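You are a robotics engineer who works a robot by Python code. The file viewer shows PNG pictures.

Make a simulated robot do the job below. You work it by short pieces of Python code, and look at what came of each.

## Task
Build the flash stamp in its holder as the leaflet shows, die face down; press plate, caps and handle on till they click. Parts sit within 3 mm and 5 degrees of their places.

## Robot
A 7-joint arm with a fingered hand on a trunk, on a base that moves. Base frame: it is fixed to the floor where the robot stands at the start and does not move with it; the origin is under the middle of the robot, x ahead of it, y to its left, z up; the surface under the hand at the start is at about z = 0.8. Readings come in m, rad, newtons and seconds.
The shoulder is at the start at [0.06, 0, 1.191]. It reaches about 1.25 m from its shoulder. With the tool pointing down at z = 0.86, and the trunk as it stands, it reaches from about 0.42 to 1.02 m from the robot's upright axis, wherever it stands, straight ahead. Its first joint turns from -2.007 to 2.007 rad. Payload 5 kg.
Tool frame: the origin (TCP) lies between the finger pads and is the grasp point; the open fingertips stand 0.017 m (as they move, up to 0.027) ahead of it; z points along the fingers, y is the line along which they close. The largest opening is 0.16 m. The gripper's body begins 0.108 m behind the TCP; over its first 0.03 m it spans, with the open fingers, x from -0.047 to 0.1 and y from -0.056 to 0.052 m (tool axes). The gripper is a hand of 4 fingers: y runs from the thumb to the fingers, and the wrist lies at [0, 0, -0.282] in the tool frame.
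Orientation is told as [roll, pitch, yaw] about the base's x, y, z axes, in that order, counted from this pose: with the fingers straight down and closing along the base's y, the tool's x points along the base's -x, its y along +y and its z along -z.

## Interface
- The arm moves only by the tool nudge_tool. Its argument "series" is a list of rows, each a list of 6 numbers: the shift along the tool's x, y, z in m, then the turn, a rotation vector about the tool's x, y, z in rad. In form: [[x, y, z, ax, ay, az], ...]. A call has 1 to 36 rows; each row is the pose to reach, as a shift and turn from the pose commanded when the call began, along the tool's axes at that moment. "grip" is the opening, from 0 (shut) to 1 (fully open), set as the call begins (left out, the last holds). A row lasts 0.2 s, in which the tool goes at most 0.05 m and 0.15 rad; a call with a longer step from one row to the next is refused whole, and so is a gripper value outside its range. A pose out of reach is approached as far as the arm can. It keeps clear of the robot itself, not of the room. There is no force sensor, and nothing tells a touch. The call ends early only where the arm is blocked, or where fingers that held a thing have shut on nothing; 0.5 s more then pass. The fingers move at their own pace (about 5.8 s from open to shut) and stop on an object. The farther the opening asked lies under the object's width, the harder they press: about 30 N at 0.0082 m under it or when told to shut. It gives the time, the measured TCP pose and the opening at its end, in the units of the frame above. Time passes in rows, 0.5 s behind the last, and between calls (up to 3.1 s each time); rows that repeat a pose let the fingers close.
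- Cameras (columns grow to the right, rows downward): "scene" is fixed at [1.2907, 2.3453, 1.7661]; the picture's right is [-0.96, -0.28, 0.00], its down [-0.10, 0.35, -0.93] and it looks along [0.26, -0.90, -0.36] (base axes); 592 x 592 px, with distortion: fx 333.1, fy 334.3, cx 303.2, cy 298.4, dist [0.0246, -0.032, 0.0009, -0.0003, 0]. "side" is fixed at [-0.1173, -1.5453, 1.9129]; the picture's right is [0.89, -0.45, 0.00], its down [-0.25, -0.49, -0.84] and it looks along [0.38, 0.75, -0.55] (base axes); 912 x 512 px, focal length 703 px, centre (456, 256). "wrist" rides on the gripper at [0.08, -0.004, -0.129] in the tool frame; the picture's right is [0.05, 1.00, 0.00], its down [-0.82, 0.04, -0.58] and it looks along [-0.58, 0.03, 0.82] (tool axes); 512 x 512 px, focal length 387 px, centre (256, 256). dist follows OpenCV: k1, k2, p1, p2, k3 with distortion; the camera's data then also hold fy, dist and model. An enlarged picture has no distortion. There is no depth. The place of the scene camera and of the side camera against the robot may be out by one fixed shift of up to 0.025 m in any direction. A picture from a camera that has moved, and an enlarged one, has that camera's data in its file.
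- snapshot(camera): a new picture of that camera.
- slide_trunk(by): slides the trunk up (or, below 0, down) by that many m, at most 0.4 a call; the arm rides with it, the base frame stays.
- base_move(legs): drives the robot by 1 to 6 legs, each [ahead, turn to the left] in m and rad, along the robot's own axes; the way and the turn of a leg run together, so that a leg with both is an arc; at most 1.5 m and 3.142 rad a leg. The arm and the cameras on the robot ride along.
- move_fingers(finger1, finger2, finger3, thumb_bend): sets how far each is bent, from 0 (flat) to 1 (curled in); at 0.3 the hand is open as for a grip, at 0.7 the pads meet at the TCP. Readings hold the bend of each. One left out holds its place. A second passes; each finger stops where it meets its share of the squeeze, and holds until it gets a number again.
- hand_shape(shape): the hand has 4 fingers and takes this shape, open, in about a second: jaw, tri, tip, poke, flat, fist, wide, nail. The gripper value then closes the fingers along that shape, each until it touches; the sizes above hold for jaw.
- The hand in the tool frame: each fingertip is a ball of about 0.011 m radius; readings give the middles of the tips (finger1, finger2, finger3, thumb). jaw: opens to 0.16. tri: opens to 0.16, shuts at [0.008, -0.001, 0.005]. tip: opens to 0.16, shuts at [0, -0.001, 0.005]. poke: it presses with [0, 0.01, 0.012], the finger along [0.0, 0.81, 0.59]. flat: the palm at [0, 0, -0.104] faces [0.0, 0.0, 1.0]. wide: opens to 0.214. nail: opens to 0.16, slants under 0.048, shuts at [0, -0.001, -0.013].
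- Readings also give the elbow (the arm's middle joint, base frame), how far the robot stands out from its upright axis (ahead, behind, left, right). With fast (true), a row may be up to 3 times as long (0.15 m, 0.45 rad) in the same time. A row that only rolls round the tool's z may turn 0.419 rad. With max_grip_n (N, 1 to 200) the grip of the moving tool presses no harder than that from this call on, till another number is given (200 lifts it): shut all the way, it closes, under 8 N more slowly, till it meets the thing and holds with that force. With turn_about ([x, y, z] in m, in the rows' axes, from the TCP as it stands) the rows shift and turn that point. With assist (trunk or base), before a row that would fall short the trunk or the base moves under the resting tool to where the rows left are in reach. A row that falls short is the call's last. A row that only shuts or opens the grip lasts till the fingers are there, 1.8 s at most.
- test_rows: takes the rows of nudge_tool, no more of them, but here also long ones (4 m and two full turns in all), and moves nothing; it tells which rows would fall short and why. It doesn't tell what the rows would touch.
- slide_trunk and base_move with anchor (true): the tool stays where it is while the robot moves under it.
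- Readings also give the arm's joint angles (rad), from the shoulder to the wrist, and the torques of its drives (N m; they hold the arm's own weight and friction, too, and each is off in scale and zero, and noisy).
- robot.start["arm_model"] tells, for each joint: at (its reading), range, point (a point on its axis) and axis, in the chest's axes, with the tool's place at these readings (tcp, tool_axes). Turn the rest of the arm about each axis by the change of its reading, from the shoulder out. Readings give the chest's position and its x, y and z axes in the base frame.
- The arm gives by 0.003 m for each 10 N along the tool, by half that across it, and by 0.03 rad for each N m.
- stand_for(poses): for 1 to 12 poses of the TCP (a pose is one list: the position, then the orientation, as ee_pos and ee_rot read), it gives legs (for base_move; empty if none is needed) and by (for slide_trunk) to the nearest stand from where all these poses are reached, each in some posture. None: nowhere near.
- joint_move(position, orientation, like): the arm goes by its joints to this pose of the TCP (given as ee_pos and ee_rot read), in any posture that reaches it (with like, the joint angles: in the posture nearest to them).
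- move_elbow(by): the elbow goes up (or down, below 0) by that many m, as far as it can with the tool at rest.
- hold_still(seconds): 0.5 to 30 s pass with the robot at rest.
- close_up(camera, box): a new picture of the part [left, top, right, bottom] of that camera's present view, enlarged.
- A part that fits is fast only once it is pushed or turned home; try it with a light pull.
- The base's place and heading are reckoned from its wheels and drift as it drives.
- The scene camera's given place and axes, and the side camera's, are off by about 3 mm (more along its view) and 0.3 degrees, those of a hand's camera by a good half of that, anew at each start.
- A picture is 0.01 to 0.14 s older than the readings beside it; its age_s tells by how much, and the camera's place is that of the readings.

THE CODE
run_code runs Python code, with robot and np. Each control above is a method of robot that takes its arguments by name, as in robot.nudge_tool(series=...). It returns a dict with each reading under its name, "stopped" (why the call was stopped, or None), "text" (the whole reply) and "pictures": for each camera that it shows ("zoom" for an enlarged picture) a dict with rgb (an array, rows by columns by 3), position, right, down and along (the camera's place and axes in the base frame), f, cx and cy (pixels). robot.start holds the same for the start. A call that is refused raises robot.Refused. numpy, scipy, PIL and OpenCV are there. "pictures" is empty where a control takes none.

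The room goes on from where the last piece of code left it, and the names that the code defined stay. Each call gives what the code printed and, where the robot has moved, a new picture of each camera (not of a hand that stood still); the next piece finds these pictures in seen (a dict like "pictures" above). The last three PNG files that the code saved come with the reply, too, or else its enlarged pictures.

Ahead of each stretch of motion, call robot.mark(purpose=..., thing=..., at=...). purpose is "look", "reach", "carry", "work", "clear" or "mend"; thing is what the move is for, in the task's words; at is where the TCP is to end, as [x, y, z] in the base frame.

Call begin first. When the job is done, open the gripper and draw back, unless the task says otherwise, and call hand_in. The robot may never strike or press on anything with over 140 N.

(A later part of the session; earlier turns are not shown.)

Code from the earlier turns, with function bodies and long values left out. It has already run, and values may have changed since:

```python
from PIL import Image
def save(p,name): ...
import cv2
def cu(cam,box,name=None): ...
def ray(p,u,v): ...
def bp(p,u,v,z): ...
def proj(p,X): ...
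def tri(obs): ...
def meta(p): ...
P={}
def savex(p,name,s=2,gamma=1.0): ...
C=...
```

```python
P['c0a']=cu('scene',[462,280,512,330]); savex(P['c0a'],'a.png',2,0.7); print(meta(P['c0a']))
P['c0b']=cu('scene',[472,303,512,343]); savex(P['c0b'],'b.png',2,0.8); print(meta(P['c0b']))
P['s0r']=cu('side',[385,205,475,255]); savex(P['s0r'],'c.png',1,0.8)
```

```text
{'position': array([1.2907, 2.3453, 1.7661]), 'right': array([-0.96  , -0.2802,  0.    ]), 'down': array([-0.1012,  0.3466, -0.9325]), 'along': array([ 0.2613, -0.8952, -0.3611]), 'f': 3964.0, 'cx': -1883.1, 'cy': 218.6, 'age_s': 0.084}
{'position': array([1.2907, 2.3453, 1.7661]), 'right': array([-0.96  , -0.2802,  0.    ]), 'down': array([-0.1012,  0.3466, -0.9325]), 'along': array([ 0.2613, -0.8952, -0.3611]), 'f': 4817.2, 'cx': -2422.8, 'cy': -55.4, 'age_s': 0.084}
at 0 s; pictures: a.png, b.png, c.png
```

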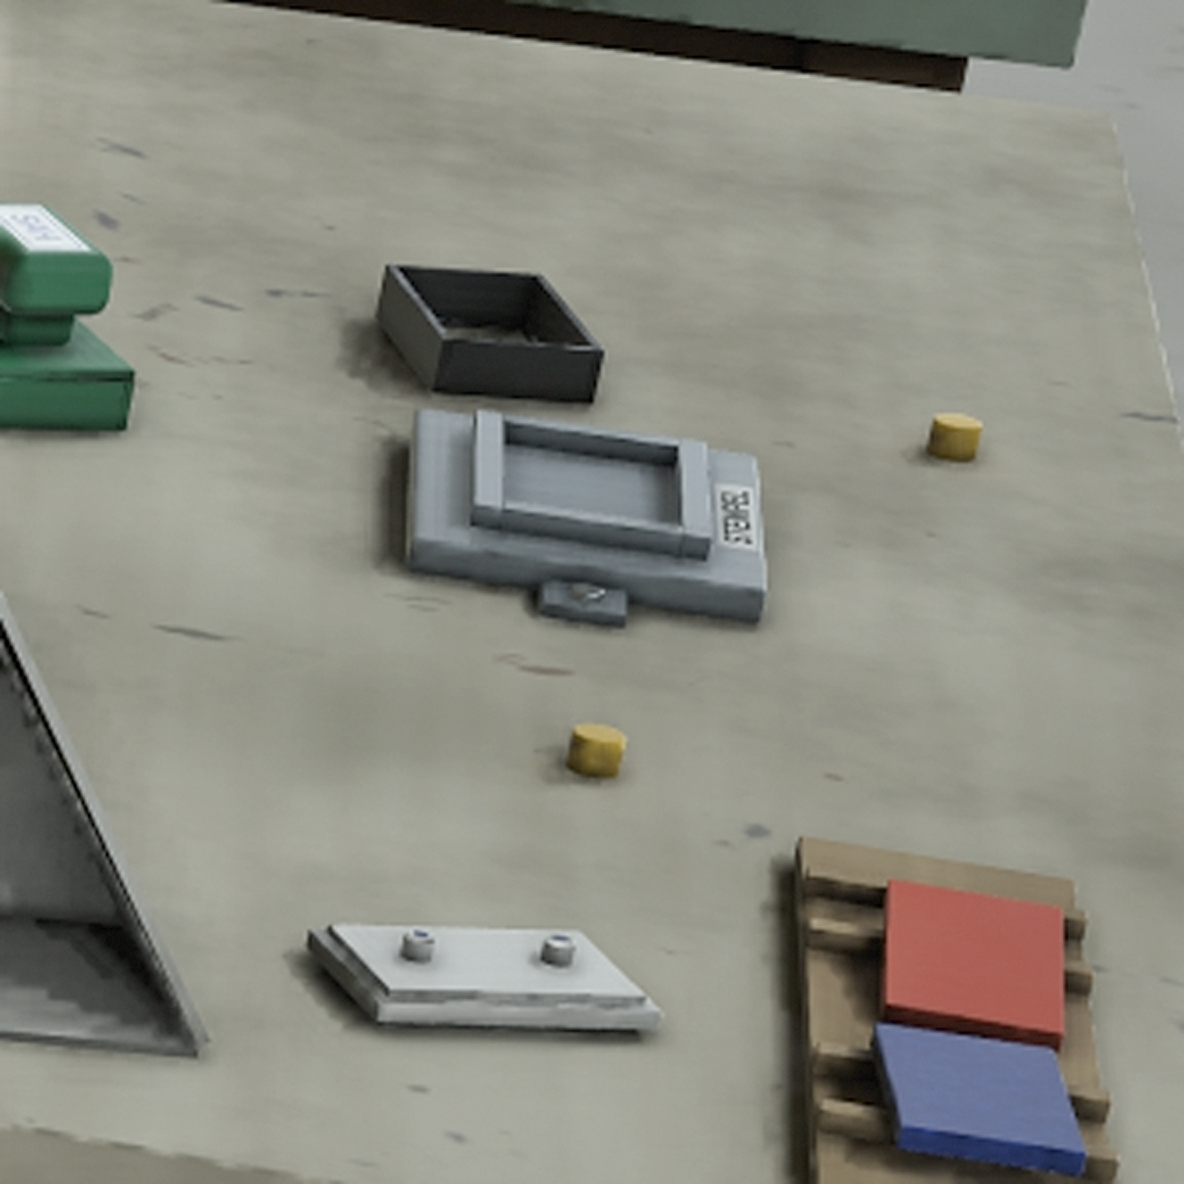

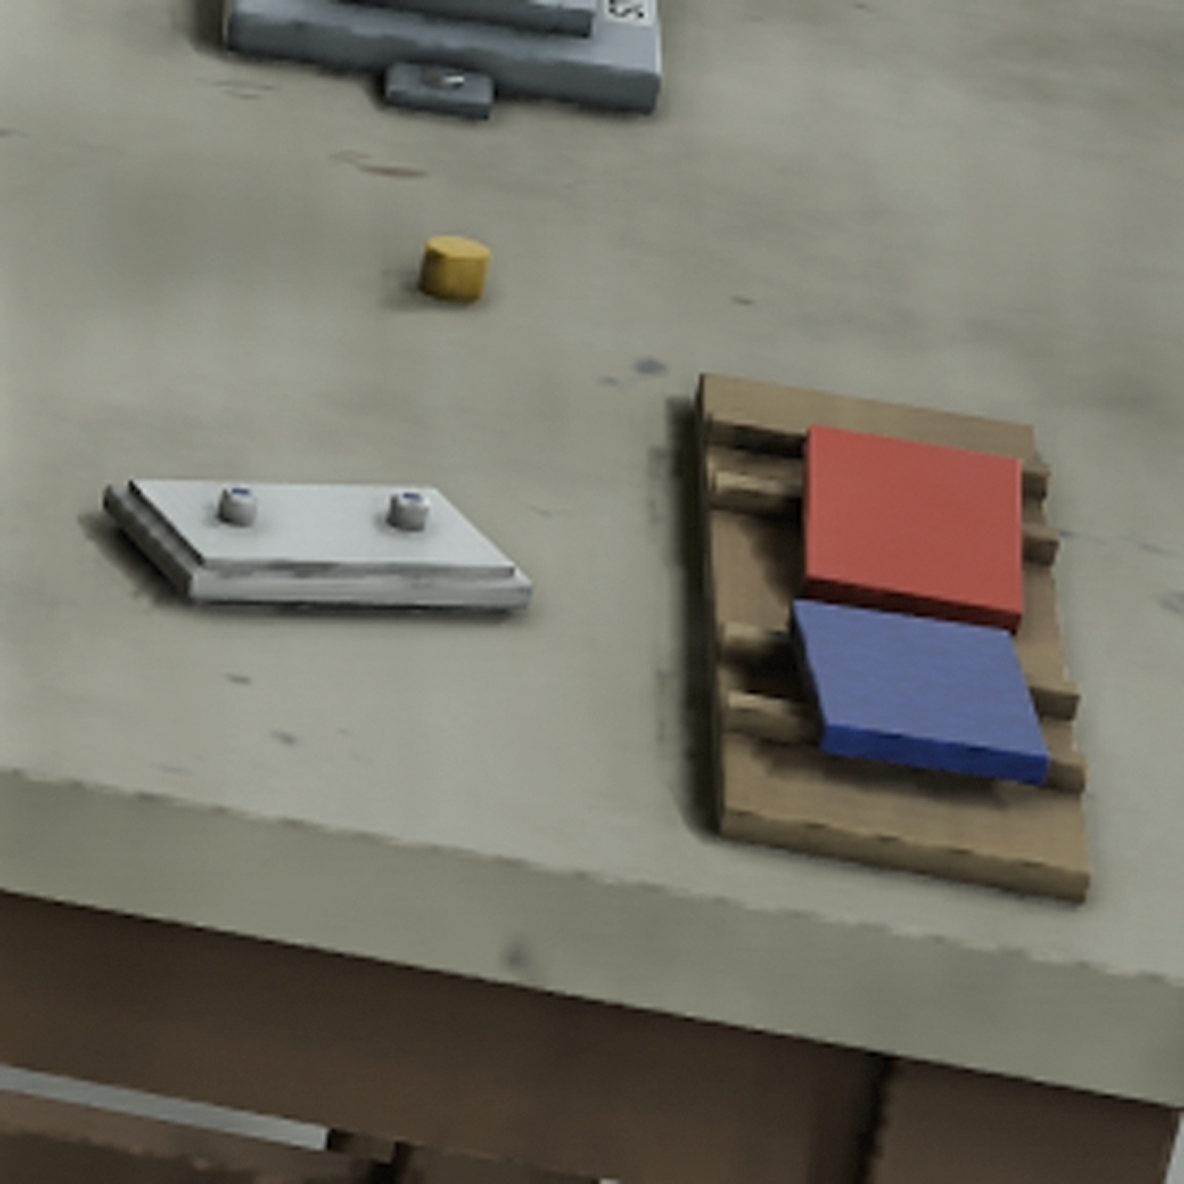

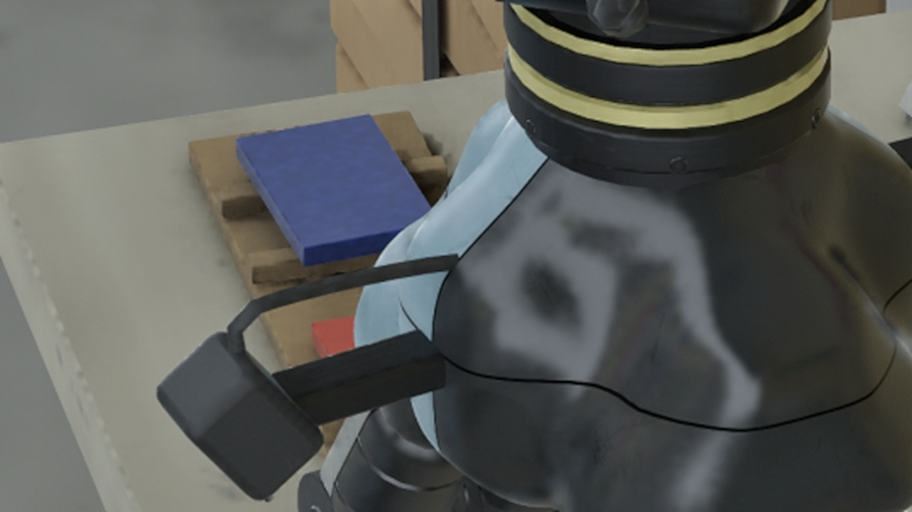

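```python
from scipy.spatial.transform import Rotation as Rot, Slerp
from scipy.optimize import least_squares
R0=np.diag([-1.,1,-1])
def Rof(rpy): return Rot.from_euler('xyz',rpy).as_matrix()@R0
def rpyof(R): return Rot.from_matrix(R@R0.T).as_euler('xyz')
OBS=[]  # pic, point, u, v, sigma px
for n,a,b in C:
    OBS.append((a[0],n,a[1]/2,a[2]/2,1.5)); OBS.append((b[0],n,b[1],b[2],2))
def add(pic,s,sig,**kw):
    for n,(u,v) in kw.items(): OBS.append((pic,n,u/s,v/s,sig))
add('c0a',2,1,f_fl_t=(387,265),f_nl_t=(540,273),f_nr_t=(604,350),f_fr_t=(441,339),f_nr_b=(594,403),p_fl=(503,421),p_nl=(679,446),p_fr=(503,503),p_nr=(683,527),lab1=(42,205),lab2=(89,250),st1=(753,488),st2=(717,484),bolt2=(588,592))
add('s0h',1,2,p_nr=(275,121),bolt2=(320,56))
add('s0t',1.5,2,t1=(369,322),t2=(469,294),t3=(569,265))
add('c0t',1.5,2,t1=(462,755),t2=(387,749),t3=(314,744),t4=(272,650))
st=robot.start
FIX={f't{i+1}':np.array(st['ee_pos'])+Rof(st['ee_rot'])@np.array(st['fingertips'][i]) for i in range(4)}
CAL={'s':np.zeros(6),'c':np.zeros(6),'w':np.zeros(6)}
def corr(p,kind,x=None,ex=None):
    x=CAL[kind] if x is None else x
    A=np.c_[p['right'],p['down'],p['along']]
    U,_,Vt=np.linalg.svd(A);A=U@Vt
    q=dict(p)
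    A2=A@Rot.from_rotvec(x[3:]).as_matrix()
    q['position']=np.array(p['position'])+(A@x[:3] if kind=='w' else x[:3])
    if ex is not None:
        q['position']=q['position']+ex[:3]; A2=Rot.from_rotvec(ex[3:]).as_matrix()@A2
    q['right'],q['down'],q['along']=A2.T
    return q
LEVEL=[['f_nl_t','f_nr_t','f_fl_t','f_fr_t'],['f_nl_b','f_nr_b'],['p_nl','p_fl','p_fr','p_nr'],['bolt1','bolt2'],['lab1','lab2','lab3','lab4'],['st1','st2']]
import re
EX={}
def grp(pic): return re.match(r'[a-z]\d+',pic).group(0)
def BA(verbose=True):
    global PT
    names=sorted({o[1] for o in OBS})
    groups=sorted({grp(o[0]) for o in OBS if o[0][0]=='w'})
    X0=[]
    for n in names:
        ob=[(corr(P[o[0]],o[0][0]),o[2],o[3]) for o in OBS if o[1]==n]
        X0.append(FIX[n] if n in FIX else tri(ob)[0] if len({grp(o[0]) if o[0][0]=='w' else o[0][0] for o in OBS if o[1]==n})>1 else bp(*ob[0],0.8))
    ng=len(groups);k0=21+6*ng
    x0=np.r_[CAL['s'],CAL['c'],CAL['w'],np.zeros(3),np.zeros(6*ng),np.ravel(X0)]
    idx={n:i for i,n in enumerate(names)}
    pics=sorted({o[0] for o in OBS})
    by={pc:(np.array([idx[o[1]] for o in OBS if o[0]==pc]),np.array([o[2:5] for o in OBS if o[0]==pc])) for pc in pics}
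    def res(x,det=False):
        cal={'s':x[0:6],'c':x[6:12],'w':x[12:18]};com=x[18:21];X=x[k0:].reshape(-1,3)
        ex={g:x[21+6*i:27+6*i] for i,g in enumerate(groups)}
        r=[];D={}
        for pc in pics:
            q=corr(P[pc],pc[0],cal[pc[0]],ex.get(grp(pc)))
            ii,uv=by[pc];e=(proj(q,X[ii])-uv[:,:2]);r.append((e/uv[:,2:]).ravel());D[pc]=[(names[i],np.round(ee,1)) for i,ee in zip(ii,e) if np.linalg.norm(ee)>3.5]
        if det: return D
        r+=[com/0.014,(cal['s'][:3]-com)/0.003,(cal['c'][:3]-com)/0.006,cal['s'][3:]/0.004,cal['c'][3:]/0.004,cal['w'][:3]/0.0015,cal['w'][3:]/0.0025]
        for g in groups: r+=[ex[g][:3]/0.0004,ex[g][3:]/0.001]
        for n in FIX:
            if n in idx: r.append((X[idx[n]]-FIX[n])/0.001)
        for L in LEVEL:
            z=np.array([X[idx[n],2] for n in L if n in idx]); r.append((z-z.mean())/0.0002)
        return np.concatenate(r)
    s=least_squares(res,x0,x_scale=0.001,loss='soft_l1',f_scale=2)
    x=s.x;CAL['s'],CAL['c'],CAL['w']=x[0:6],x[6:12],x[12:18]
    for i,g in enumerate(groups): EX[g]=x[21+6*i:27+6*i]
    sd=np.sqrt(np.diag(np.linalg.pinv(s.jac.T@s.jac)))
    PT={n:x[k0:].reshape(-1,3)[idx[n]] for n in names}
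    if verbose:
        print('cost',s.cost,len(s.fun),len(x));print(CAL);print('sd',sd[:18]);print(EX);print({k:v for k,v in res(x,True).items() if v})
        for n in names: print(n,PT[n],sd[k0:].reshape(-1,3)[idx[n]])
BA()
def cam(pic): return corr(P[pic],pic[0],None,EX.get(grp(pic)) if pic[0]=='w' else None)
```

```text
cost 10.960332826152634 167 93
{'s': array([-0.0107,  0.0091, -0.0057,  0.002 , -0.0016,  0.0006]), 'c': array([-0.0082,  0.0083, -0.0063, -0.0015, -0.0015,  0.0042]), 'w': array([ 0.0006,  0.0002, -0.0003,  0.0007,  0.0011, -0.0005])}
sd [0.0031 0.0037 0.0044 0.0026 0.0021 0.0023 0.0053 0.0058 0.0062 0.0023
 0.0018 0.0024 0.0012 0.0011 0.0012 0.002  0.0022 0.0019]
{'w0': array([-0.    ,  0.    ,  0.    ,  0.0001,  0.0001,  0.0002])}
{'s0f': [('f_nl_t', array([-0. ,  3.7]))]}
bolt1 [ 0.5929 -0.3857  0.8083] [0.0011 0.0014 0.0011]
bolt2 [ 0.6206 -0.2329  0.8083] [0.0011 0.0017 0.0011]
f_fl_t [ 0.6335 -0.5065  0.8202] [0.001  0.0014 0.0011]
f_fr_t [ 0.6288 -0.4309  0.8201] [0.001  0.0014 0.0011]
f_nl_b [ 0.5846 -0.5098  0.8011] [0.0011 0.0014 0.0011]
f_nl_t [ 0.5844 -0.5095  0.8202] [0.001  0.0013 0.0011]
f_nr_b [ 0.5792 -0.4344  0.8011] [0.001  0.0013 0.0011]
f_nr_t [ 0.5792 -0.4344  0.8201] [0.001  0.0013 0.001 ]
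lab1 [ 0.7608 -0.4203  0.8589] [0.0011 0.0015 0.0012]
lab2 [ 0.7513 -0.3773  0.8589] [0.0011 0.0015 0.0012]
lab3 [ 0.7707 -0.3729  0.8589] [0.0012 0.0015 0.0012]
lab4 [ 0.7803 -0.4158  0.8589] [0.0012 0.0015 0.0012]
p_fl [ 0.625  -0.3522  0.8203] [0.0011 0.0014 0.001 ]
p_fr [ 0.6388 -0.2759  0.8202] [0.0011 0.0015 0.001 ]
p_nl [ 0.5749 -0.3432  0.8203] [0.001  0.0014 0.001 ]
p_nr [ 0.5889 -0.2665  0.8202] [0.0011 0.0016 0.001 ]
st1 [ 0.5544 -0.3305  0.8128] [0.001  0.0014 0.001 ]
st2 [ 0.565  -0.3324  0.8128] [0.001  0.0014 0.001 ]
t1 [ 0.3462 -0.4264  1.0678] [0.0007 0.0009 0.0008]
t2 [ 0.3762 -0.4265  1.0679] [0.0007 0.0009 0.0008]
t3 [ 0.4067 -0.4266  1.0681] [0.0007 0.0009 0.0008]
t4 [ 0.377  -0.6082  1.0705] [0.0009 0.001  0.0009]
at 0 s; pictures: none, as the robot has not moved
```

```python
def B(pic,s,z,*uv):
    return np.array([bp(cam(pic),u/s,v/s,z) for u,v in uv])
def rect(X):
    c=X.mean(0);a=(X[1]-X[0]+X[2]-X[3])/2;b=(X[3]-X[0]+X[2]-X[1])/2
    return 'c',c,'a %.4f %.1f'%(np.linalg.norm(a),np.degrees(np.arctan2(a[1],a[0]))),'b %.4f %.1f'%(np.linalg.norm(b),np.degrees(np.arctan2(b[1],b[0])))
for a,b in [((1048,757),(237,138)),((828,726),(371,114)),((1010,631),(304,249))]:
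    print('pad',tri([(cam('c0b'),a[0]/2,a[1]/2),(cam('s0r'),*b)]))
print('die',tri([(cam('c0b'),1020/2,461/2),(cam('s0r'),312,323)]))
print('pad',rect(B('c0b',2,0.821,(796,601),(1010,631),(1048,757),(828,726))))
print('die',rect(B('c0b',2,0.821,(810,428),(1020,461),(1022,613),(806,577))))
print('plate',rect(B('c0b',2,0.811,(131,480),(433,487),(515,568),(205,560))))
print('caps',B('c0b',2,0.812,(457,246)),B('c0a',2,0.812,(957,421)),B('w0',1,0.812,(341,188)))
print('leaflet',B('c0a',2,0.801,(198,1055)),B('s0l',1,0.801,(605,530)))
P['w0c']=cu('wrist',[298,143,384,229]); savex(P['w0c'],'a.png',2)
P['s0c']=cu('side',[440,334,500,368]); savex(P['s0c'],'b.png',1)
```

```text
pad (array([0.5862, 0.198 , 0.8232]), [np.float64(0.0012993588387694923), np.float64(0.0012993588387695896)])
pad (array([0.6282, 0.1934, 0.8229]), [np.float64(0.000922035526252082), np.float64(0.0009220355262517833)])
pad (array([0.5776, 0.1297, 0.8229]), [np.float64(0.0010888643583696126), np.float64(0.001088864358369735)])
die (array([0.5586, 0.0676, 0.8375]), [np.float64(0.006308768290248809), np.float64(0.006308768290248824)])
pad ('c', array([0.6024, 0.1563, 0.821 ]), 'a 0.0421 174.4', 'b 0.0685 82.8')
die ('c', array([0.5826, 0.0644, 0.821 ]), 'a 0.0426 169.8', 'b 0.0926 77.0')
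plate ('c', array([0.707, 0.08 , 0.811]), 'a 0.0684 -167.7', 'b 0.0440 101.2')
caps [[ 0.6435 -0.1031  0.812 ]] [[ 0.4761 -0.4168  0.812 ]] [[ 0.4751 -0.4172  0.812 ]]
leaflet [[0.7893 0.1459 0.801 ]] [[ 0.8355 -0.247   0.801 ]]
at 0 s; pictures: a.png, b.png
```

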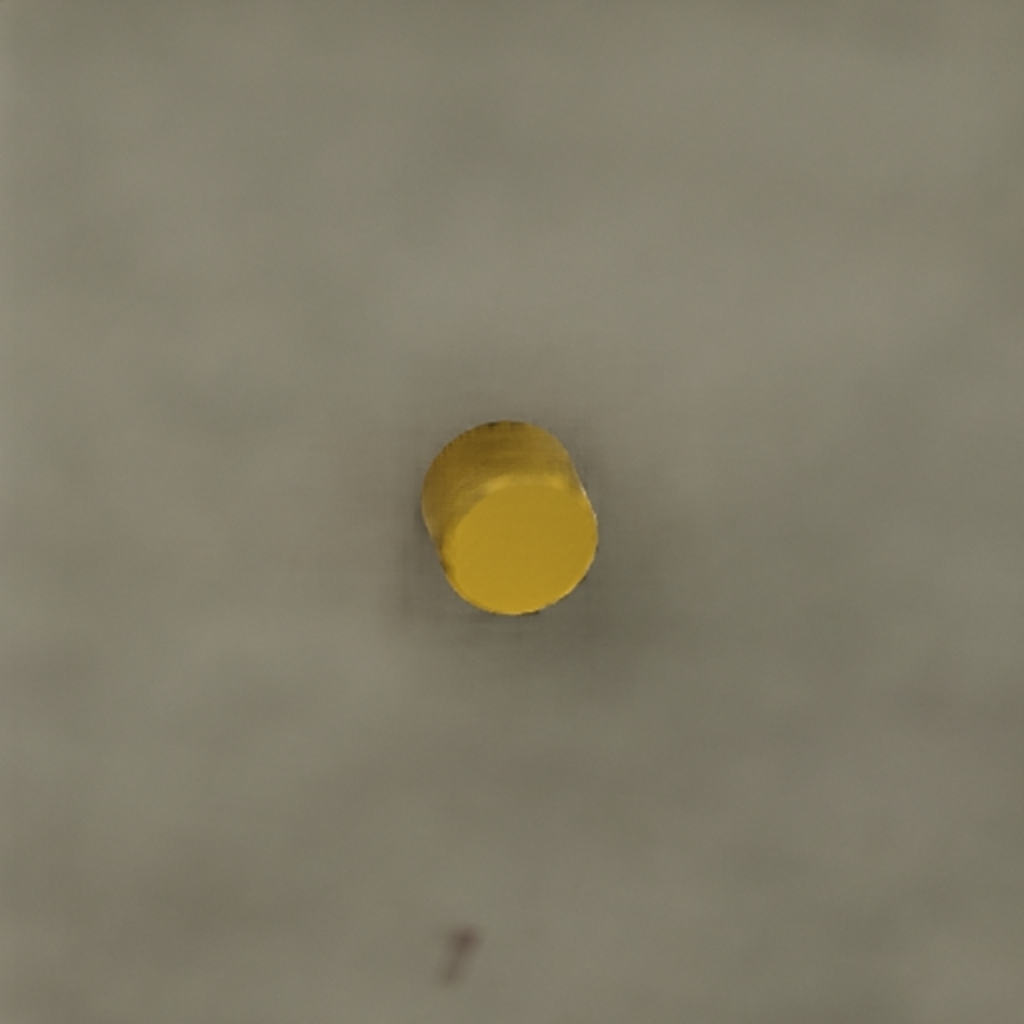

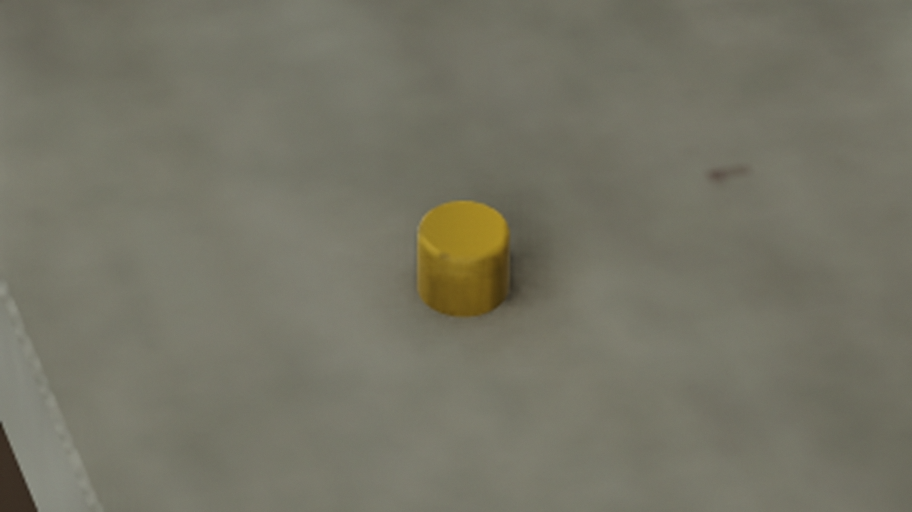

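```python
CMD={'p':np.array(st['ee_pos']),'R':Rof(st['ee_rot'])}
LAST={'r':st}
def Ryaw(deg): return Rof([0,0,np.radians(deg)])
def plan(wps,R=None,v=0.035,w=0.11,blend=0.03,rs=(0,1),nmin=2):
    # wps: list of positions; corners rounded; orientation slerped over fraction rs of the way
    pts=[CMD['p']]+[np.array(q,float) for q in wps]
    D=[pts[0]]
    for i in range(1,len(pts)-1):
        a,b,c=pts[i-1:i+2];la,lc=np.linalg.norm(a-b),np.linalg.norm(c-b)
        A=b+(a-b)*min(blend/la,0.5);Cc=b+(c-b)*min(blend/lc,0.5)
        D+=[(1-t)**2*A+2*t*(1-t)*b+t*t*Cc for t in np.linspace(0,1,12)]
    D.append(pts[-1]);D=np.array(D)
    s=np.r_[0,np.cumsum(np.linalg.norm(np.diff(D,axis=0),axis=1)+1e-9)]
    R=CMD['R'] if R is None else R
    rv=Rot.from_matrix(CMD['R'].T@R).as_rotvec()
    for n in range(nmin,37):
        k=np.arange(n);vel=np.minimum(1,np.minimum(k+0.8,n-k-0.4)/2.5);f=np.cumsum(vel)/vel.sum()
        Q=np.array([np.interp(f*s[-1],s,D[:,j]) for j in range(3)]).T
        g=np.clip((f-rs[0])/(rs[1]-rs[0]),0,1)
        rows=np.c_[(Q-CMD['p'])@CMD['R'],np.outer(g,rv)]
        d=np.diff(np.r_[np.zeros((1,6)),rows],axis=0)
        if np.linalg.norm(d[:,:3],axis=1).max()<=v and np.linalg.norm(d[:,3:],axis=1).max()<=w: break
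    return rows
def show(r):
    print('stopped',r['stopped'],'t',r['clock'],'pos',r['ee_pos'],'rot',np.degrees(r['ee_rot']),'open',r['opening'])
    print(' cmd',CMD['p'],np.degrees(rpyof(CMD['R'])),'err mm',1000*(np.array(r['ee_pos'])-CMD['p']))
    print(' tips',r['fingertips'],'bend',r['bend']);print(' q',r['joint angles'],'tau',r['joint torques'],'elbow',r['elbow'],'chest',r['chest position'])
LOG=[]
def run(rows,**kw):
    rows=np.array(rows)
    r=robot.nudge_tool(series=rows.tolist(),**kw)
    CMD['p']=CMD['p']+CMD['R']@rows[-1,:3];CMD['R']=CMD['R']@Rot.from_rotvec(rows[-1,3:]).as_matrix()
    LAST['r']=r;LOG.append((CMD['p'].copy(),CMD['R'].copy(),{k:v for k,v in r.items() if k!='pictures'}));show(r)
    if r['stopped']: print(r['text'])
    return r
def tipsW(r=None):
    r=r or LAST['r']; return np.array(r['ee_pos'])+np.array(r['fingertips'])@Rof(r['ee_rot']).T
tgt=[0.6065,-0.4703,0.885]
rows=plan([[0.6065,-0.4703,0.95],tgt],Ryaw(-86.2),blend=0.08,rs=(0,0.9))
print(len(rows),robot.test_rows(series=rows.tolist())['text'])
robot.mark(purpose='reach',thing='frame',at=tgt)
r=run(rows,grip=0.068/0.16)
print(r['text'])
```

```text
18 every row is in reach
fingertips at the last pose, as now bent (base frame): [[0.695, -0.434, 0.877], [0.697, -0.464, 0.877], [0.699, -0.494, 0.877], [0.515, -0.476, 0.88]]
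stopped None t 4.1 pos [0.6087, -0.4719, 0.8842] rot [ -0.0573  -0.1719 -86.0583] open 0.0676
 cmd [ 0.6065 -0.4703  0.885 ] [  0.    0.  -86.2] err mm [ 2.2 -1.6 -0.8]
 tips [[0.0293, 0.0434, 0.0065], [-0.0005, 0.0438, 0.0065], [-0.0303, 0.0447, 0.0058], [0.0005, -0.0471, 0.0034]] bend [0.53, 0.53, 0.53, 0.53]
 q [0.789, 0.836, 0.115, 1.627, -0.138, 0.686, -0.675] tau [-0.21, -43.85, 3.72, -9.5, 0.04, 0.15, -0.05] elbow [0.3429, -0.281, 1.4937] chest [-0.0002, -0.0003, 1.1919]
clock: 4.1
ee_pos: [0.6087, -0.4719, 0.8842]
ee_rot: [-0.001, -0.003, -1.502]
opening: 0.0676
shape: jaw
bend: [0.53, 0.53, 0.53, 0.53]
fingertips: [[0.0293, 0.0434, 0.0065], [-0.0005, 0.0438, 0.0065], [-0.0303, 0.0447, 0.0058], [0.0005, -0.0471, 0.0034]]
joint angles: [0.789, 0.836, 0.115, 1.627, -0.138, 0.686, -0.675]
joint torques: [-0.21, -43.85, 3.72, -9.5, 0.04, 0.15, -0.05]
elbow: [0.3429, -0.281, 1.4937]
joints allow a turn about the tool's z of: [4.538, -2.967]
trunk travel left (down, up): [-0.546, 0.444]
robot x, y, heading: [0.0009, -0.0021, 0.002]
stands out: [0.695, 0.31, 0.35, 0.537]
chest position: [-0.0002, -0.0003, 1.1919]
chest axes: [[1.0, 0.0, -0.0001], [0.0, 1.0, 0.0001], [0.0001, -0.0001, 1.0]]
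at 4 s; pictures: scene, wrist, side
```

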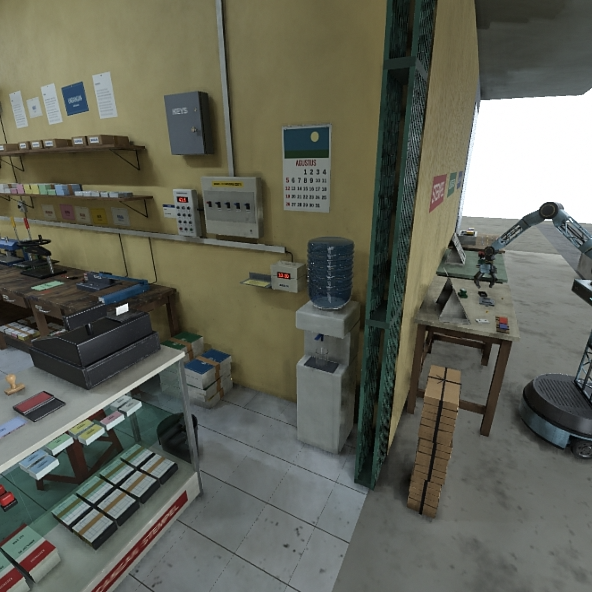

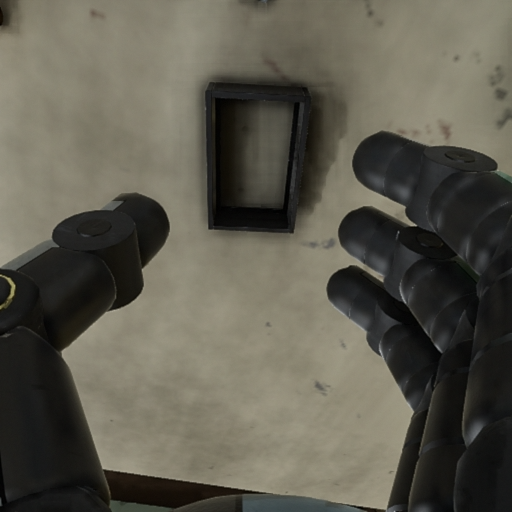

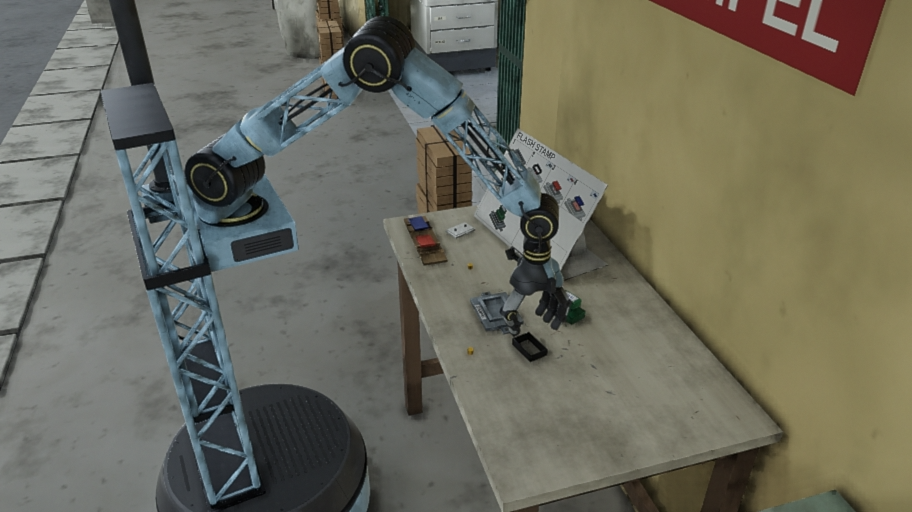

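```python
RD={}
def snap(cam_='wrist'):
    r=robot.snapshot(camera=cam_); return r
r=snap();print(r['text']);P['w1']=r['pictures']['wrist'];print(meta(P['w1']));print(meta(seen['wrist']));print(meta(LAST['r']['pictures']['wrist']) if LAST['r']['pictures'] else None)
P['w1f']=cu('wrist',[172,72,344,244]); savex(P['w1f'],'a.png',2,0.5)
P['s1r']=cu('side',[395,210,500,272]); savex(P['s1r'],'b.png',1.5,0.8)
P['s1t']=cu('side',[470,290,590,365]); savex(P['s1t'],'c.png',1.5,0.6)
```

```text
taken
{'position': array([ 0.5992, -0.3907,  1.0121]), 'right': array([ 0.9927,  0.121 , -0.0007]), 'down': array([ 0.0991, -0.8093,  0.579 ]), 'along': array([ 0.0695, -0.5748, -0.8153]), 'f': 386.9, 'cx': 256.0, 'cy': 256.0, 'age_s': 0.018}
{'position': array([ 0.5992, -0.3907,  1.0121]), 'right': array([ 0.9927,  0.121 , -0.0007]), 'down': array([ 0.0991, -0.8093,  0.579 ]), 'along': array([ 0.0695, -0.5748, -0.8153]), 'f': 386.9, 'cx': 256.0, 'cy': 256.0, 'age_s': 0.018}
None
at 4 s; pictures: a.png, b.png, c.png
```

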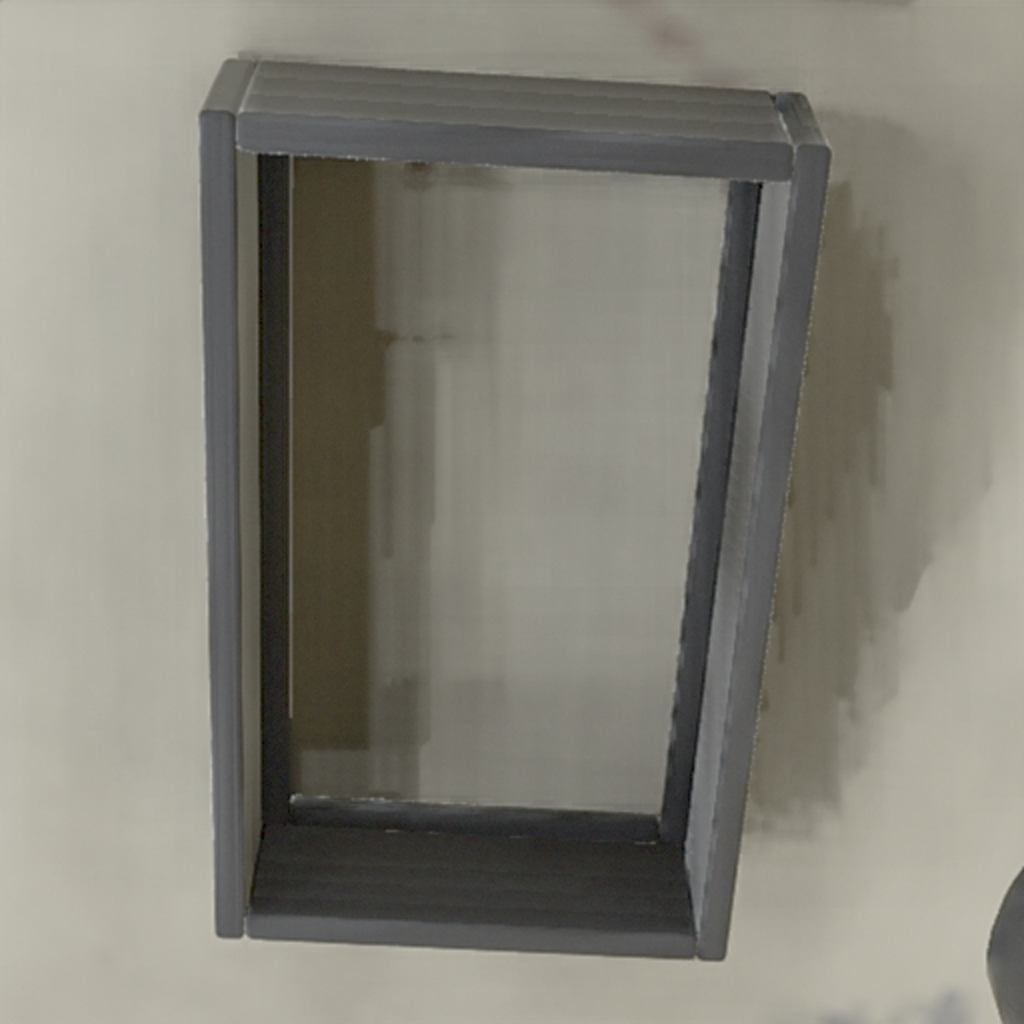

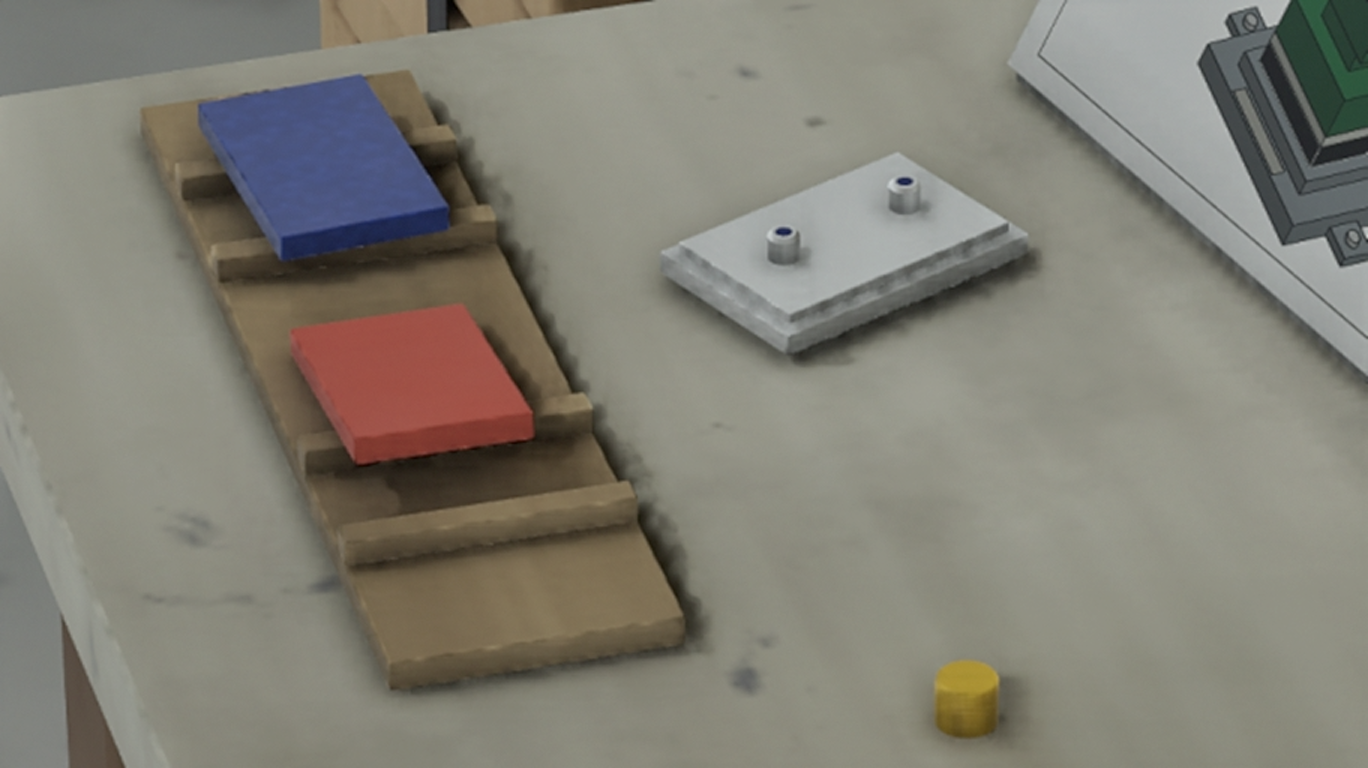

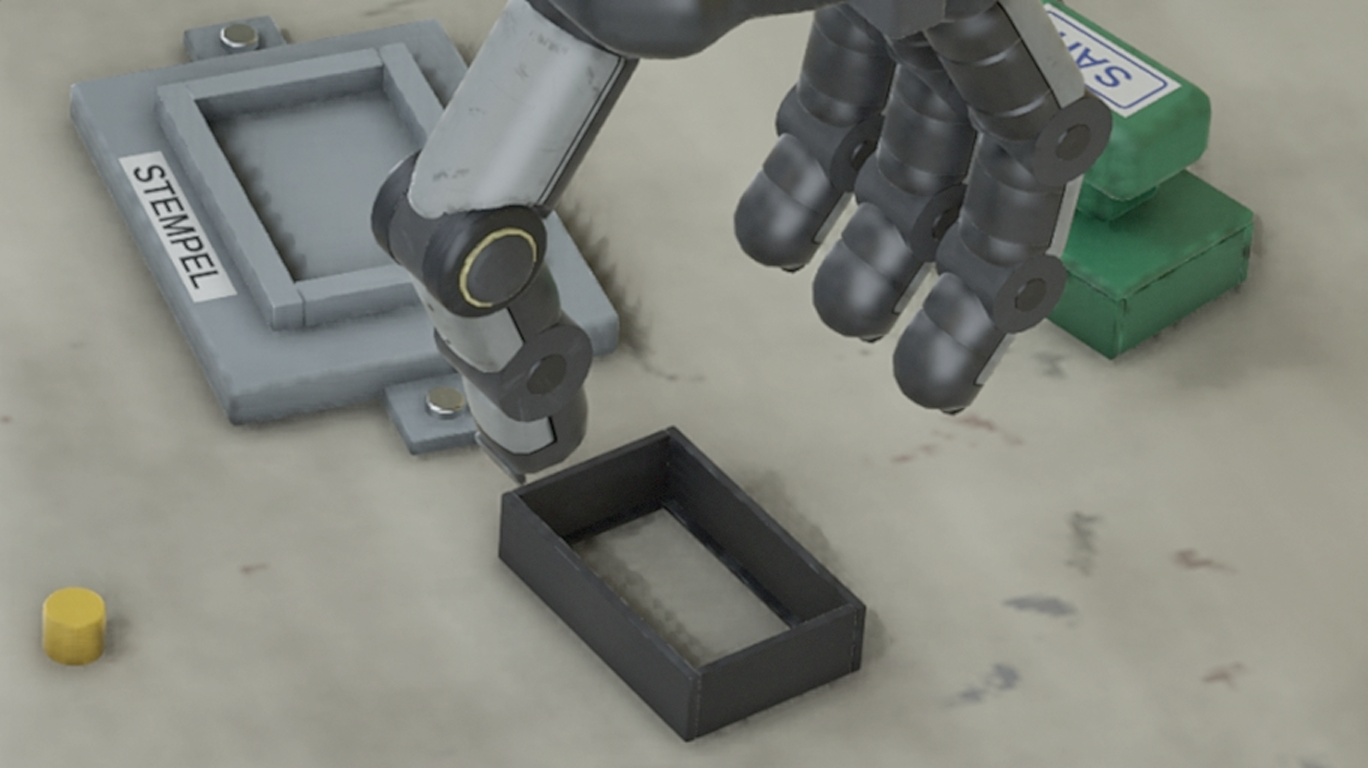

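```python
add('w1f',2,1.5,f_nr_t=(199,110),f_fr_t=(832,147),f_fl_t=(726,962),f_nl_t=(215,938),f_nr_b=(224,58),f_fr_b=(806,92))
add('s1t',1.5,1.5,f_nr_t=(501,493),f_fr_t=(674,426),f_fl_t=(866,606),f_nl_t=(692,675),f_nl_b=(689,742),f_nr_b=(498,555),p_nr=(194,100),p_fr=(383,64),p_nl=(294,282),st1=(192,303),st2=(236,294),bolt1=(447,399),bolt2=(239,34))
add('s1t',1.5,2,u1=(779,224),u2=(857,294),u3=(938,365))
tw=tipsW()
for i in range(3): FIX[f'u{i+1}']=tw[i]
add('s1r',1.5,1.5,pad_nr=(198,103),pad_fr=(362,73),pad_fl=(449,207),pad_nl=(281,239),die_nr=(291,328),die_fr=(462,304),die_fl=(532,410),die_nl=(355,434),nip1=(784,231),nip2=(905,181),cap2=(967,682),
    pl1=(679,242),pl2=(899,152),pl3=(1009,223),pl4=(790,318))
add('c0b',2,1.5,pad_fl=(796,601),pad_nl=(1010,631),pad_nr=(1048,757),pad_fr=(828,726),die_fl=(810,428),die_nl=(1020,461),die_nr=(1022,613),die_fr=(806,577),nip1=(411,496),nip2=(240,492),cap2=(457,247),
    pl3=(131,480),pl4=(433,487),pl1=(515,568),pl2=(205,560))
add('w0c',2,1.5,cap1=(519,544));add('s0c',1,1.5,cap1=(464,232));add('c0a',2,1,cap1=(957,421))
LEVEL[1].append('f_fr_b');LEVEL+=[['pad_nr','pad_fr','pad_fl','pad_nl'],['nip1','nip2'],['cap1','cap2'],['pl1','pl2','pl3','pl4']]
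BA()
def RR(pre,suf=''): return rect(np.array([PT[pre+k+suf] for k in ['nl','fl','fr','nr']]))
print(RR('f_','_t'),RR('p_'),RR('pad_'),RR('die_'),sep='\n')
```

```text
cost 21.912085807636537 305 159
{'s': array([-0.0142,  0.0124, -0.0042,  0.0007,  0.0019, -0.0005]), 'c': array([-0.0109,  0.014 , -0.0046, -0.0003, -0.0033,  0.0056]), 'w': array([-0.0004,  0.0001,  0.0007, -0.001 ,  0.0007, -0.0004])}
sd [0.0024 0.0027 0.0033 0.0019 0.0015 0.0017 0.0045 0.0048 0.0051 0.0019
 0.0015 0.0019 0.0008 0.0008 0.0008 0.0018 0.0018 0.0017]
{'w0': array([ 0.    ,  0.0001,  0.0002,  0.0002, -0.0003,  0.0003]), 'w1': array([-0.0001, -0.    , -0.0002,  0.0001,  0.0002, -0.0001])}
{'s0f': [('f_nl_t', array([0.3, 3.7]))]}
bolt1 [ 0.5945 -0.3867  0.8082] [0.0007 0.0007 0.0009]
bolt2 [ 0.622  -0.2344  0.8082] [0.0008 0.0011 0.0009]
cap1 [ 0.4771 -0.4175  0.8119] [0.0005 0.0006 0.0008]
cap2 [ 0.6443 -0.1022  0.8119] [0.001  0.0014 0.0008]
die_fl [0.5972 0.0265 0.8253] [0.0011 0.0016 0.001 ]
die_fr [0.6101 0.092  0.815 ] [0.0012 0.0018 0.0011]
die_nl [0.5557 0.035  0.8258] [0.0011 0.0017 0.001 ]
die_nr [0.5685 0.1002 0.8152] [0.0012 0.0018 0.0011]
f_fl_t [ 0.6349 -0.5075  0.8204] [0.0006 0.0006 0.0008]
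f_fr_b [ 0.6299 -0.432   0.8013] [0.0006 0.0006 0.0008]
f_fr_t [ 0.6299 -0.432   0.8204] [0.0005 0.0006 0.0008]
f_nl_b [ 0.5859 -0.5108  0.8013] [0.0006 0.0006 0.0008]
f_nl_t [ 0.5855 -0.5106  0.8206] [0.0005 0.0005 0.0008]
f_nr_b [ 0.5804 -0.4354  0.8013] [0.0005 0.0006 0.0008]
f_nr_t [ 0.5803 -0.4354  0.8204] [0.0005 0.0005 0.0008]
lab1 [ 0.7622 -0.4214  0.8592] [0.0008 0.0007 0.0009]
lab2 [ 0.7527 -0.3784  0.8591] [0.0007 0.0008 0.0008]
lab3 [ 0.7721 -0.374   0.8591] [0.0008 0.0008 0.0009]
lab4 [ 0.7817 -0.4168  0.8591] [0.0008 0.0008 0.0009]
nip1 [0.6904 0.0799 0.8201] [0.0012 0.0018 0.001 ]
nip2 [0.7276 0.0878 0.82  ] [0.0012 0.0018 0.001 ]
p_fl [ 0.6263 -0.3533  0.8203] [0.0007 0.0008 0.0008]
p_fr [ 0.6401 -0.2769  0.8203] [0.0007 0.0009 0.0008]
p_nl [ 0.5762 -0.3443  0.8204] [0.0006 0.0007 0.0008]
p_nr [ 0.5901 -0.268   0.8203] [0.0007 0.001  0.0008]
pad_fl [0.6209 0.1234 0.8223] [0.0012 0.0019 0.001 ]
pad_fr [0.6294 0.192  0.8224] [0.0013 0.002  0.0011]
pad_nl [0.5787 0.1281 0.8223] [0.0012 0.0019 0.001 ]
pad_nr [0.5873 0.1967 0.8224] [0.0013 0.002  0.0011]
pl1 [0.671  0.098  0.8125] [0.0012 0.0018 0.001 ]
pl2 [0.7383 0.112  0.8125] [0.0012 0.0018 0.001 ]
pl3 [0.7466 0.0695 0.8125] [0.0012 0.0017 0.001 ]
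pl4 [0.6794 0.0545 0.8125] [0.0011 0.0017 0.001 ]
st1 [ 0.5555 -0.3316  0.8128] [0.0006 0.0008 0.0008]
st2 [ 0.5663 -0.3335  0.8128] [0.0006 0.0008 0.0008]
t1 [ 0.3466 -0.4266  1.0679] [0.0007 0.0009 0.0008]
t2 [ 0.3766 -0.4267  1.068 ] [0.0007 0.0009 0.0008]
t3 [ 0.407  -0.4268  1.0682] [0.0007 0.0009 0.0008]
t4 [ 0.3773 -0.6083  1.0707] [0.0009 0.001  0.0009]
u1 [ 0.6501 -0.4394  0.878 ] [0.0007 0.0008 0.0008]
u2 [ 0.6523 -0.4692  0.8778] [0.0007 0.0008 0.0008]
u3 [ 0.6547 -0.4991  0.8779] [0.0008 0.0008 0.0008]
('c', array([ 0.6077, -0.4714,  0.8204]), 'a 0.0496 3.7', 'b 0.0755 93.8')
('c', array([ 0.6082, -0.3106,  0.8203]), 'a 0.0509 -10.1', 'b 0.0776 79.7')
('c', array([0.6041, 0.16  , 0.8224]), 'a 0.0424 -6.3', 'b 0.0691 82.9')
('c', array([0.5829, 0.0634, 0.8203]), 'a 0.0424 -11.4', 'b 0.0674 78.9')
at 4 s; pictures: none, as the robot has not moved
```

```python
def sync(rot=True):
    r=LAST['r'];CMD['p']=np.array(r['ee_pos'],float)
    if rot: CMD['R']=Rof(r['ee_rot'])
sync()
tgt=[0.6080,-0.4714,0.8215]
robot.mark(purpose='reach',thing='frame',at=tgt)
r=run(plan([tgt],Ryaw(-86.25),v=0.02))
r=run([[0]*6],grip=0,max_grip_n=10)
P['s2t']=cu('side',[485,315,575,366]); savex(P['s2t'],'c.png',1.5,0.6)
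```

```text
stopped None t 5.8 pos [0.608, -0.4685, 0.8209] rot [  0.      -0.0573 -86.4593] open 0.0676
 cmd [ 0.608  -0.4714  0.8215] [  0.     0.   -86.25] err mm [ 0.   2.9 -0.6]
 tips [[0.0293, 0.0434, 0.0065], [-0.0005, 0.0438, 0.0065], [-0.0303, 0.0447, 0.0058], [0.0005, -0.0471, 0.0034]] bend [0.53, 0.53, 0.53, 0.53]
 q [0.775, 0.923, 0.099, 1.62, -0.143, 0.604, -0.66] tau [0.01, -43.66, 2.91, -8.55, 0.1, 0.28, -0.04] elbow [0.3667, -0.2948, 1.4565] chest [-0.0002, -0.0002, 1.1919]
stopped None t 7.7 pos [0.6075, -0.4688, 0.8205] rot [  0.      -0.0573 -86.4593] open 0.046
 cmd [ 0.608  -0.4714  0.8215] [  0.     0.   -86.25] err mm [-0.5  2.6 -1. ]
 tips [[0.0296, 0.0335, 0.0059], [-0.0007, 0.033, 0.0057], [-0.0302, 0.033, 0.006], [0.0001, -0.0361, 0.0045]] bend [0.59, 0.59, 0.59, 0.58]
 q [0.777, 0.923, 0.099, 1.621, -0.143, 0.602, -0.66] tau [-0.7, -43.9, 3.96, -8.69, 0.19, 0.25, -0.01] elbow [0.3667, -0.2948, 1.4565] chest [-0.0002, -0.0003, 1.1919]
at 8 s; pictures: scene, wrist, side, c.png
```

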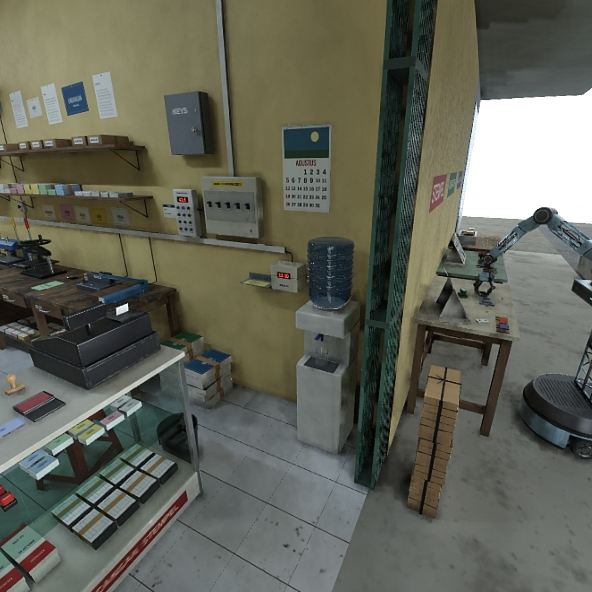

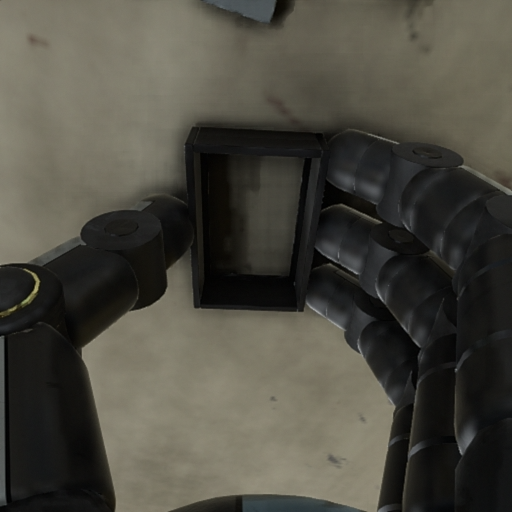

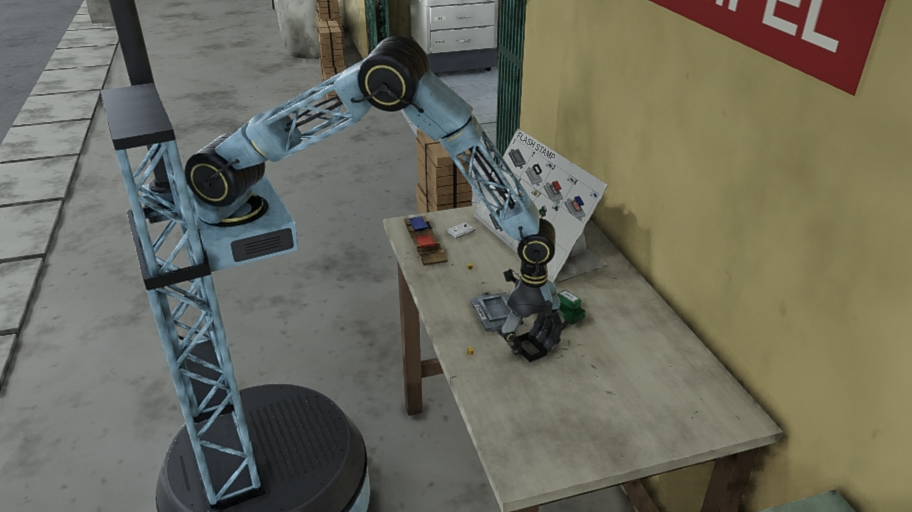

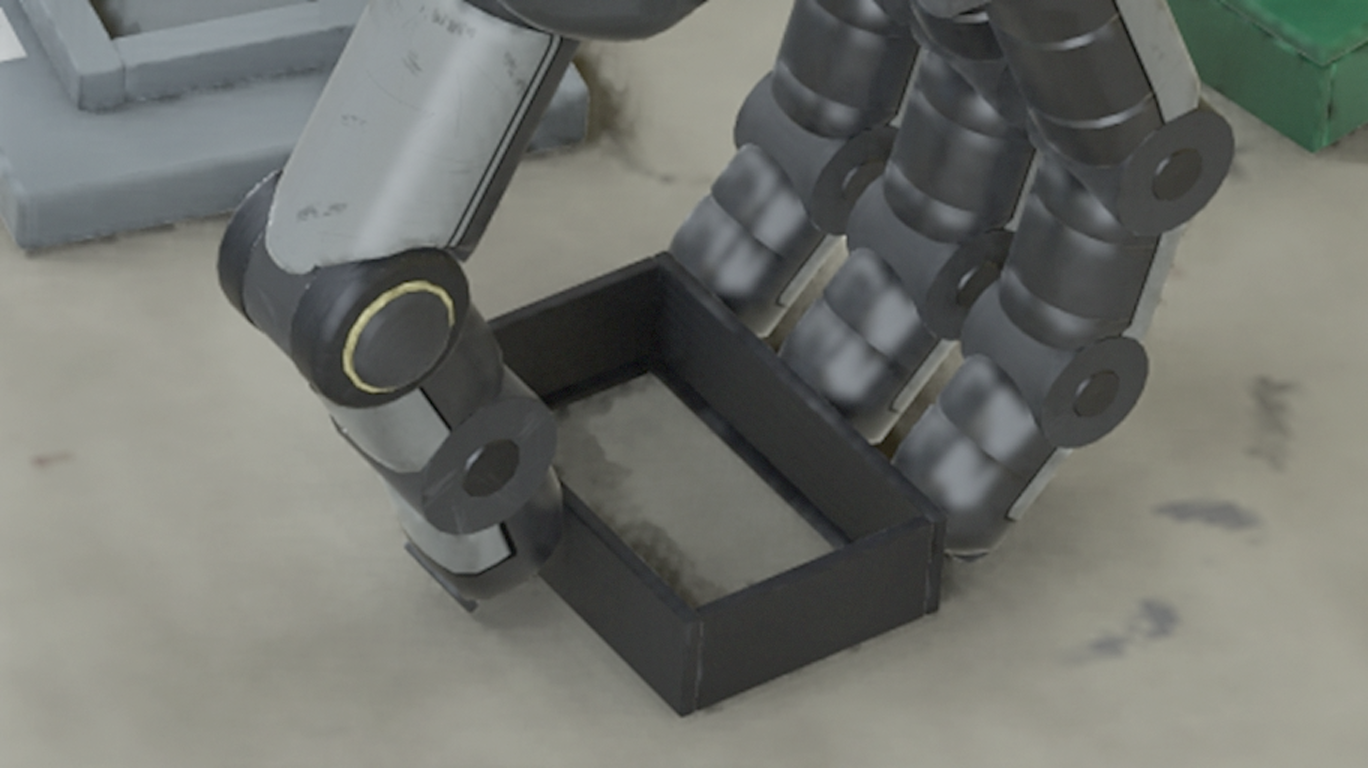

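```python
P['w2f']=cu('wrist',[160,120,360,320]); savex(P['w2f'],'a.png',2,0.45)
def boxpts(lx,ly,z): return np.array([[-lx/2,-ly/2,z],[lx/2,-ly/2,z],[lx/2,ly/2,z],[-lx/2,ly/2,z]])  # nl fl fr nr
def Rz(d): return Rot.from_euler('z',d,degrees=True).as_matrix()
def place(M,c,R): return np.array(c)+M@(Rz(R) if np.isscalar(R) else R).T
def overlay(pic,polys,name,s=2,gamma=0.6,closed=True):
    im=(255*(P[pic]['rgb']/255.)**gamma).astype(np.uint8);im=cv2.resize(im,None,fx=s,fy=s,interpolation=cv2.INTER_CUBIC)
    cols=[(255,0,0),(0,255,0),(0,200,255),(255,0,255),(255,255,0),(255,128,0)]
    for i,X in enumerate(polys):
        uv=(proj(cam(pic),X)*s-0.5)*16
        cv2.polylines(im,[np.round(uv).astype(np.int32)],closed,cols[i%6],1,cv2.LINE_AA,4)
    Image.fromarray(im).save(name)
FT=boxpts(0.0495,0.0755,0)
overlay('w2f',[place(FT,[0.6077,-0.4714,0.8204],3.75),place(FT,[0.6077,-0.4714,0.801],3.75)],'b.png',2,0.45)
```

```text
at 8 s; pictures: a.png, b.png
```

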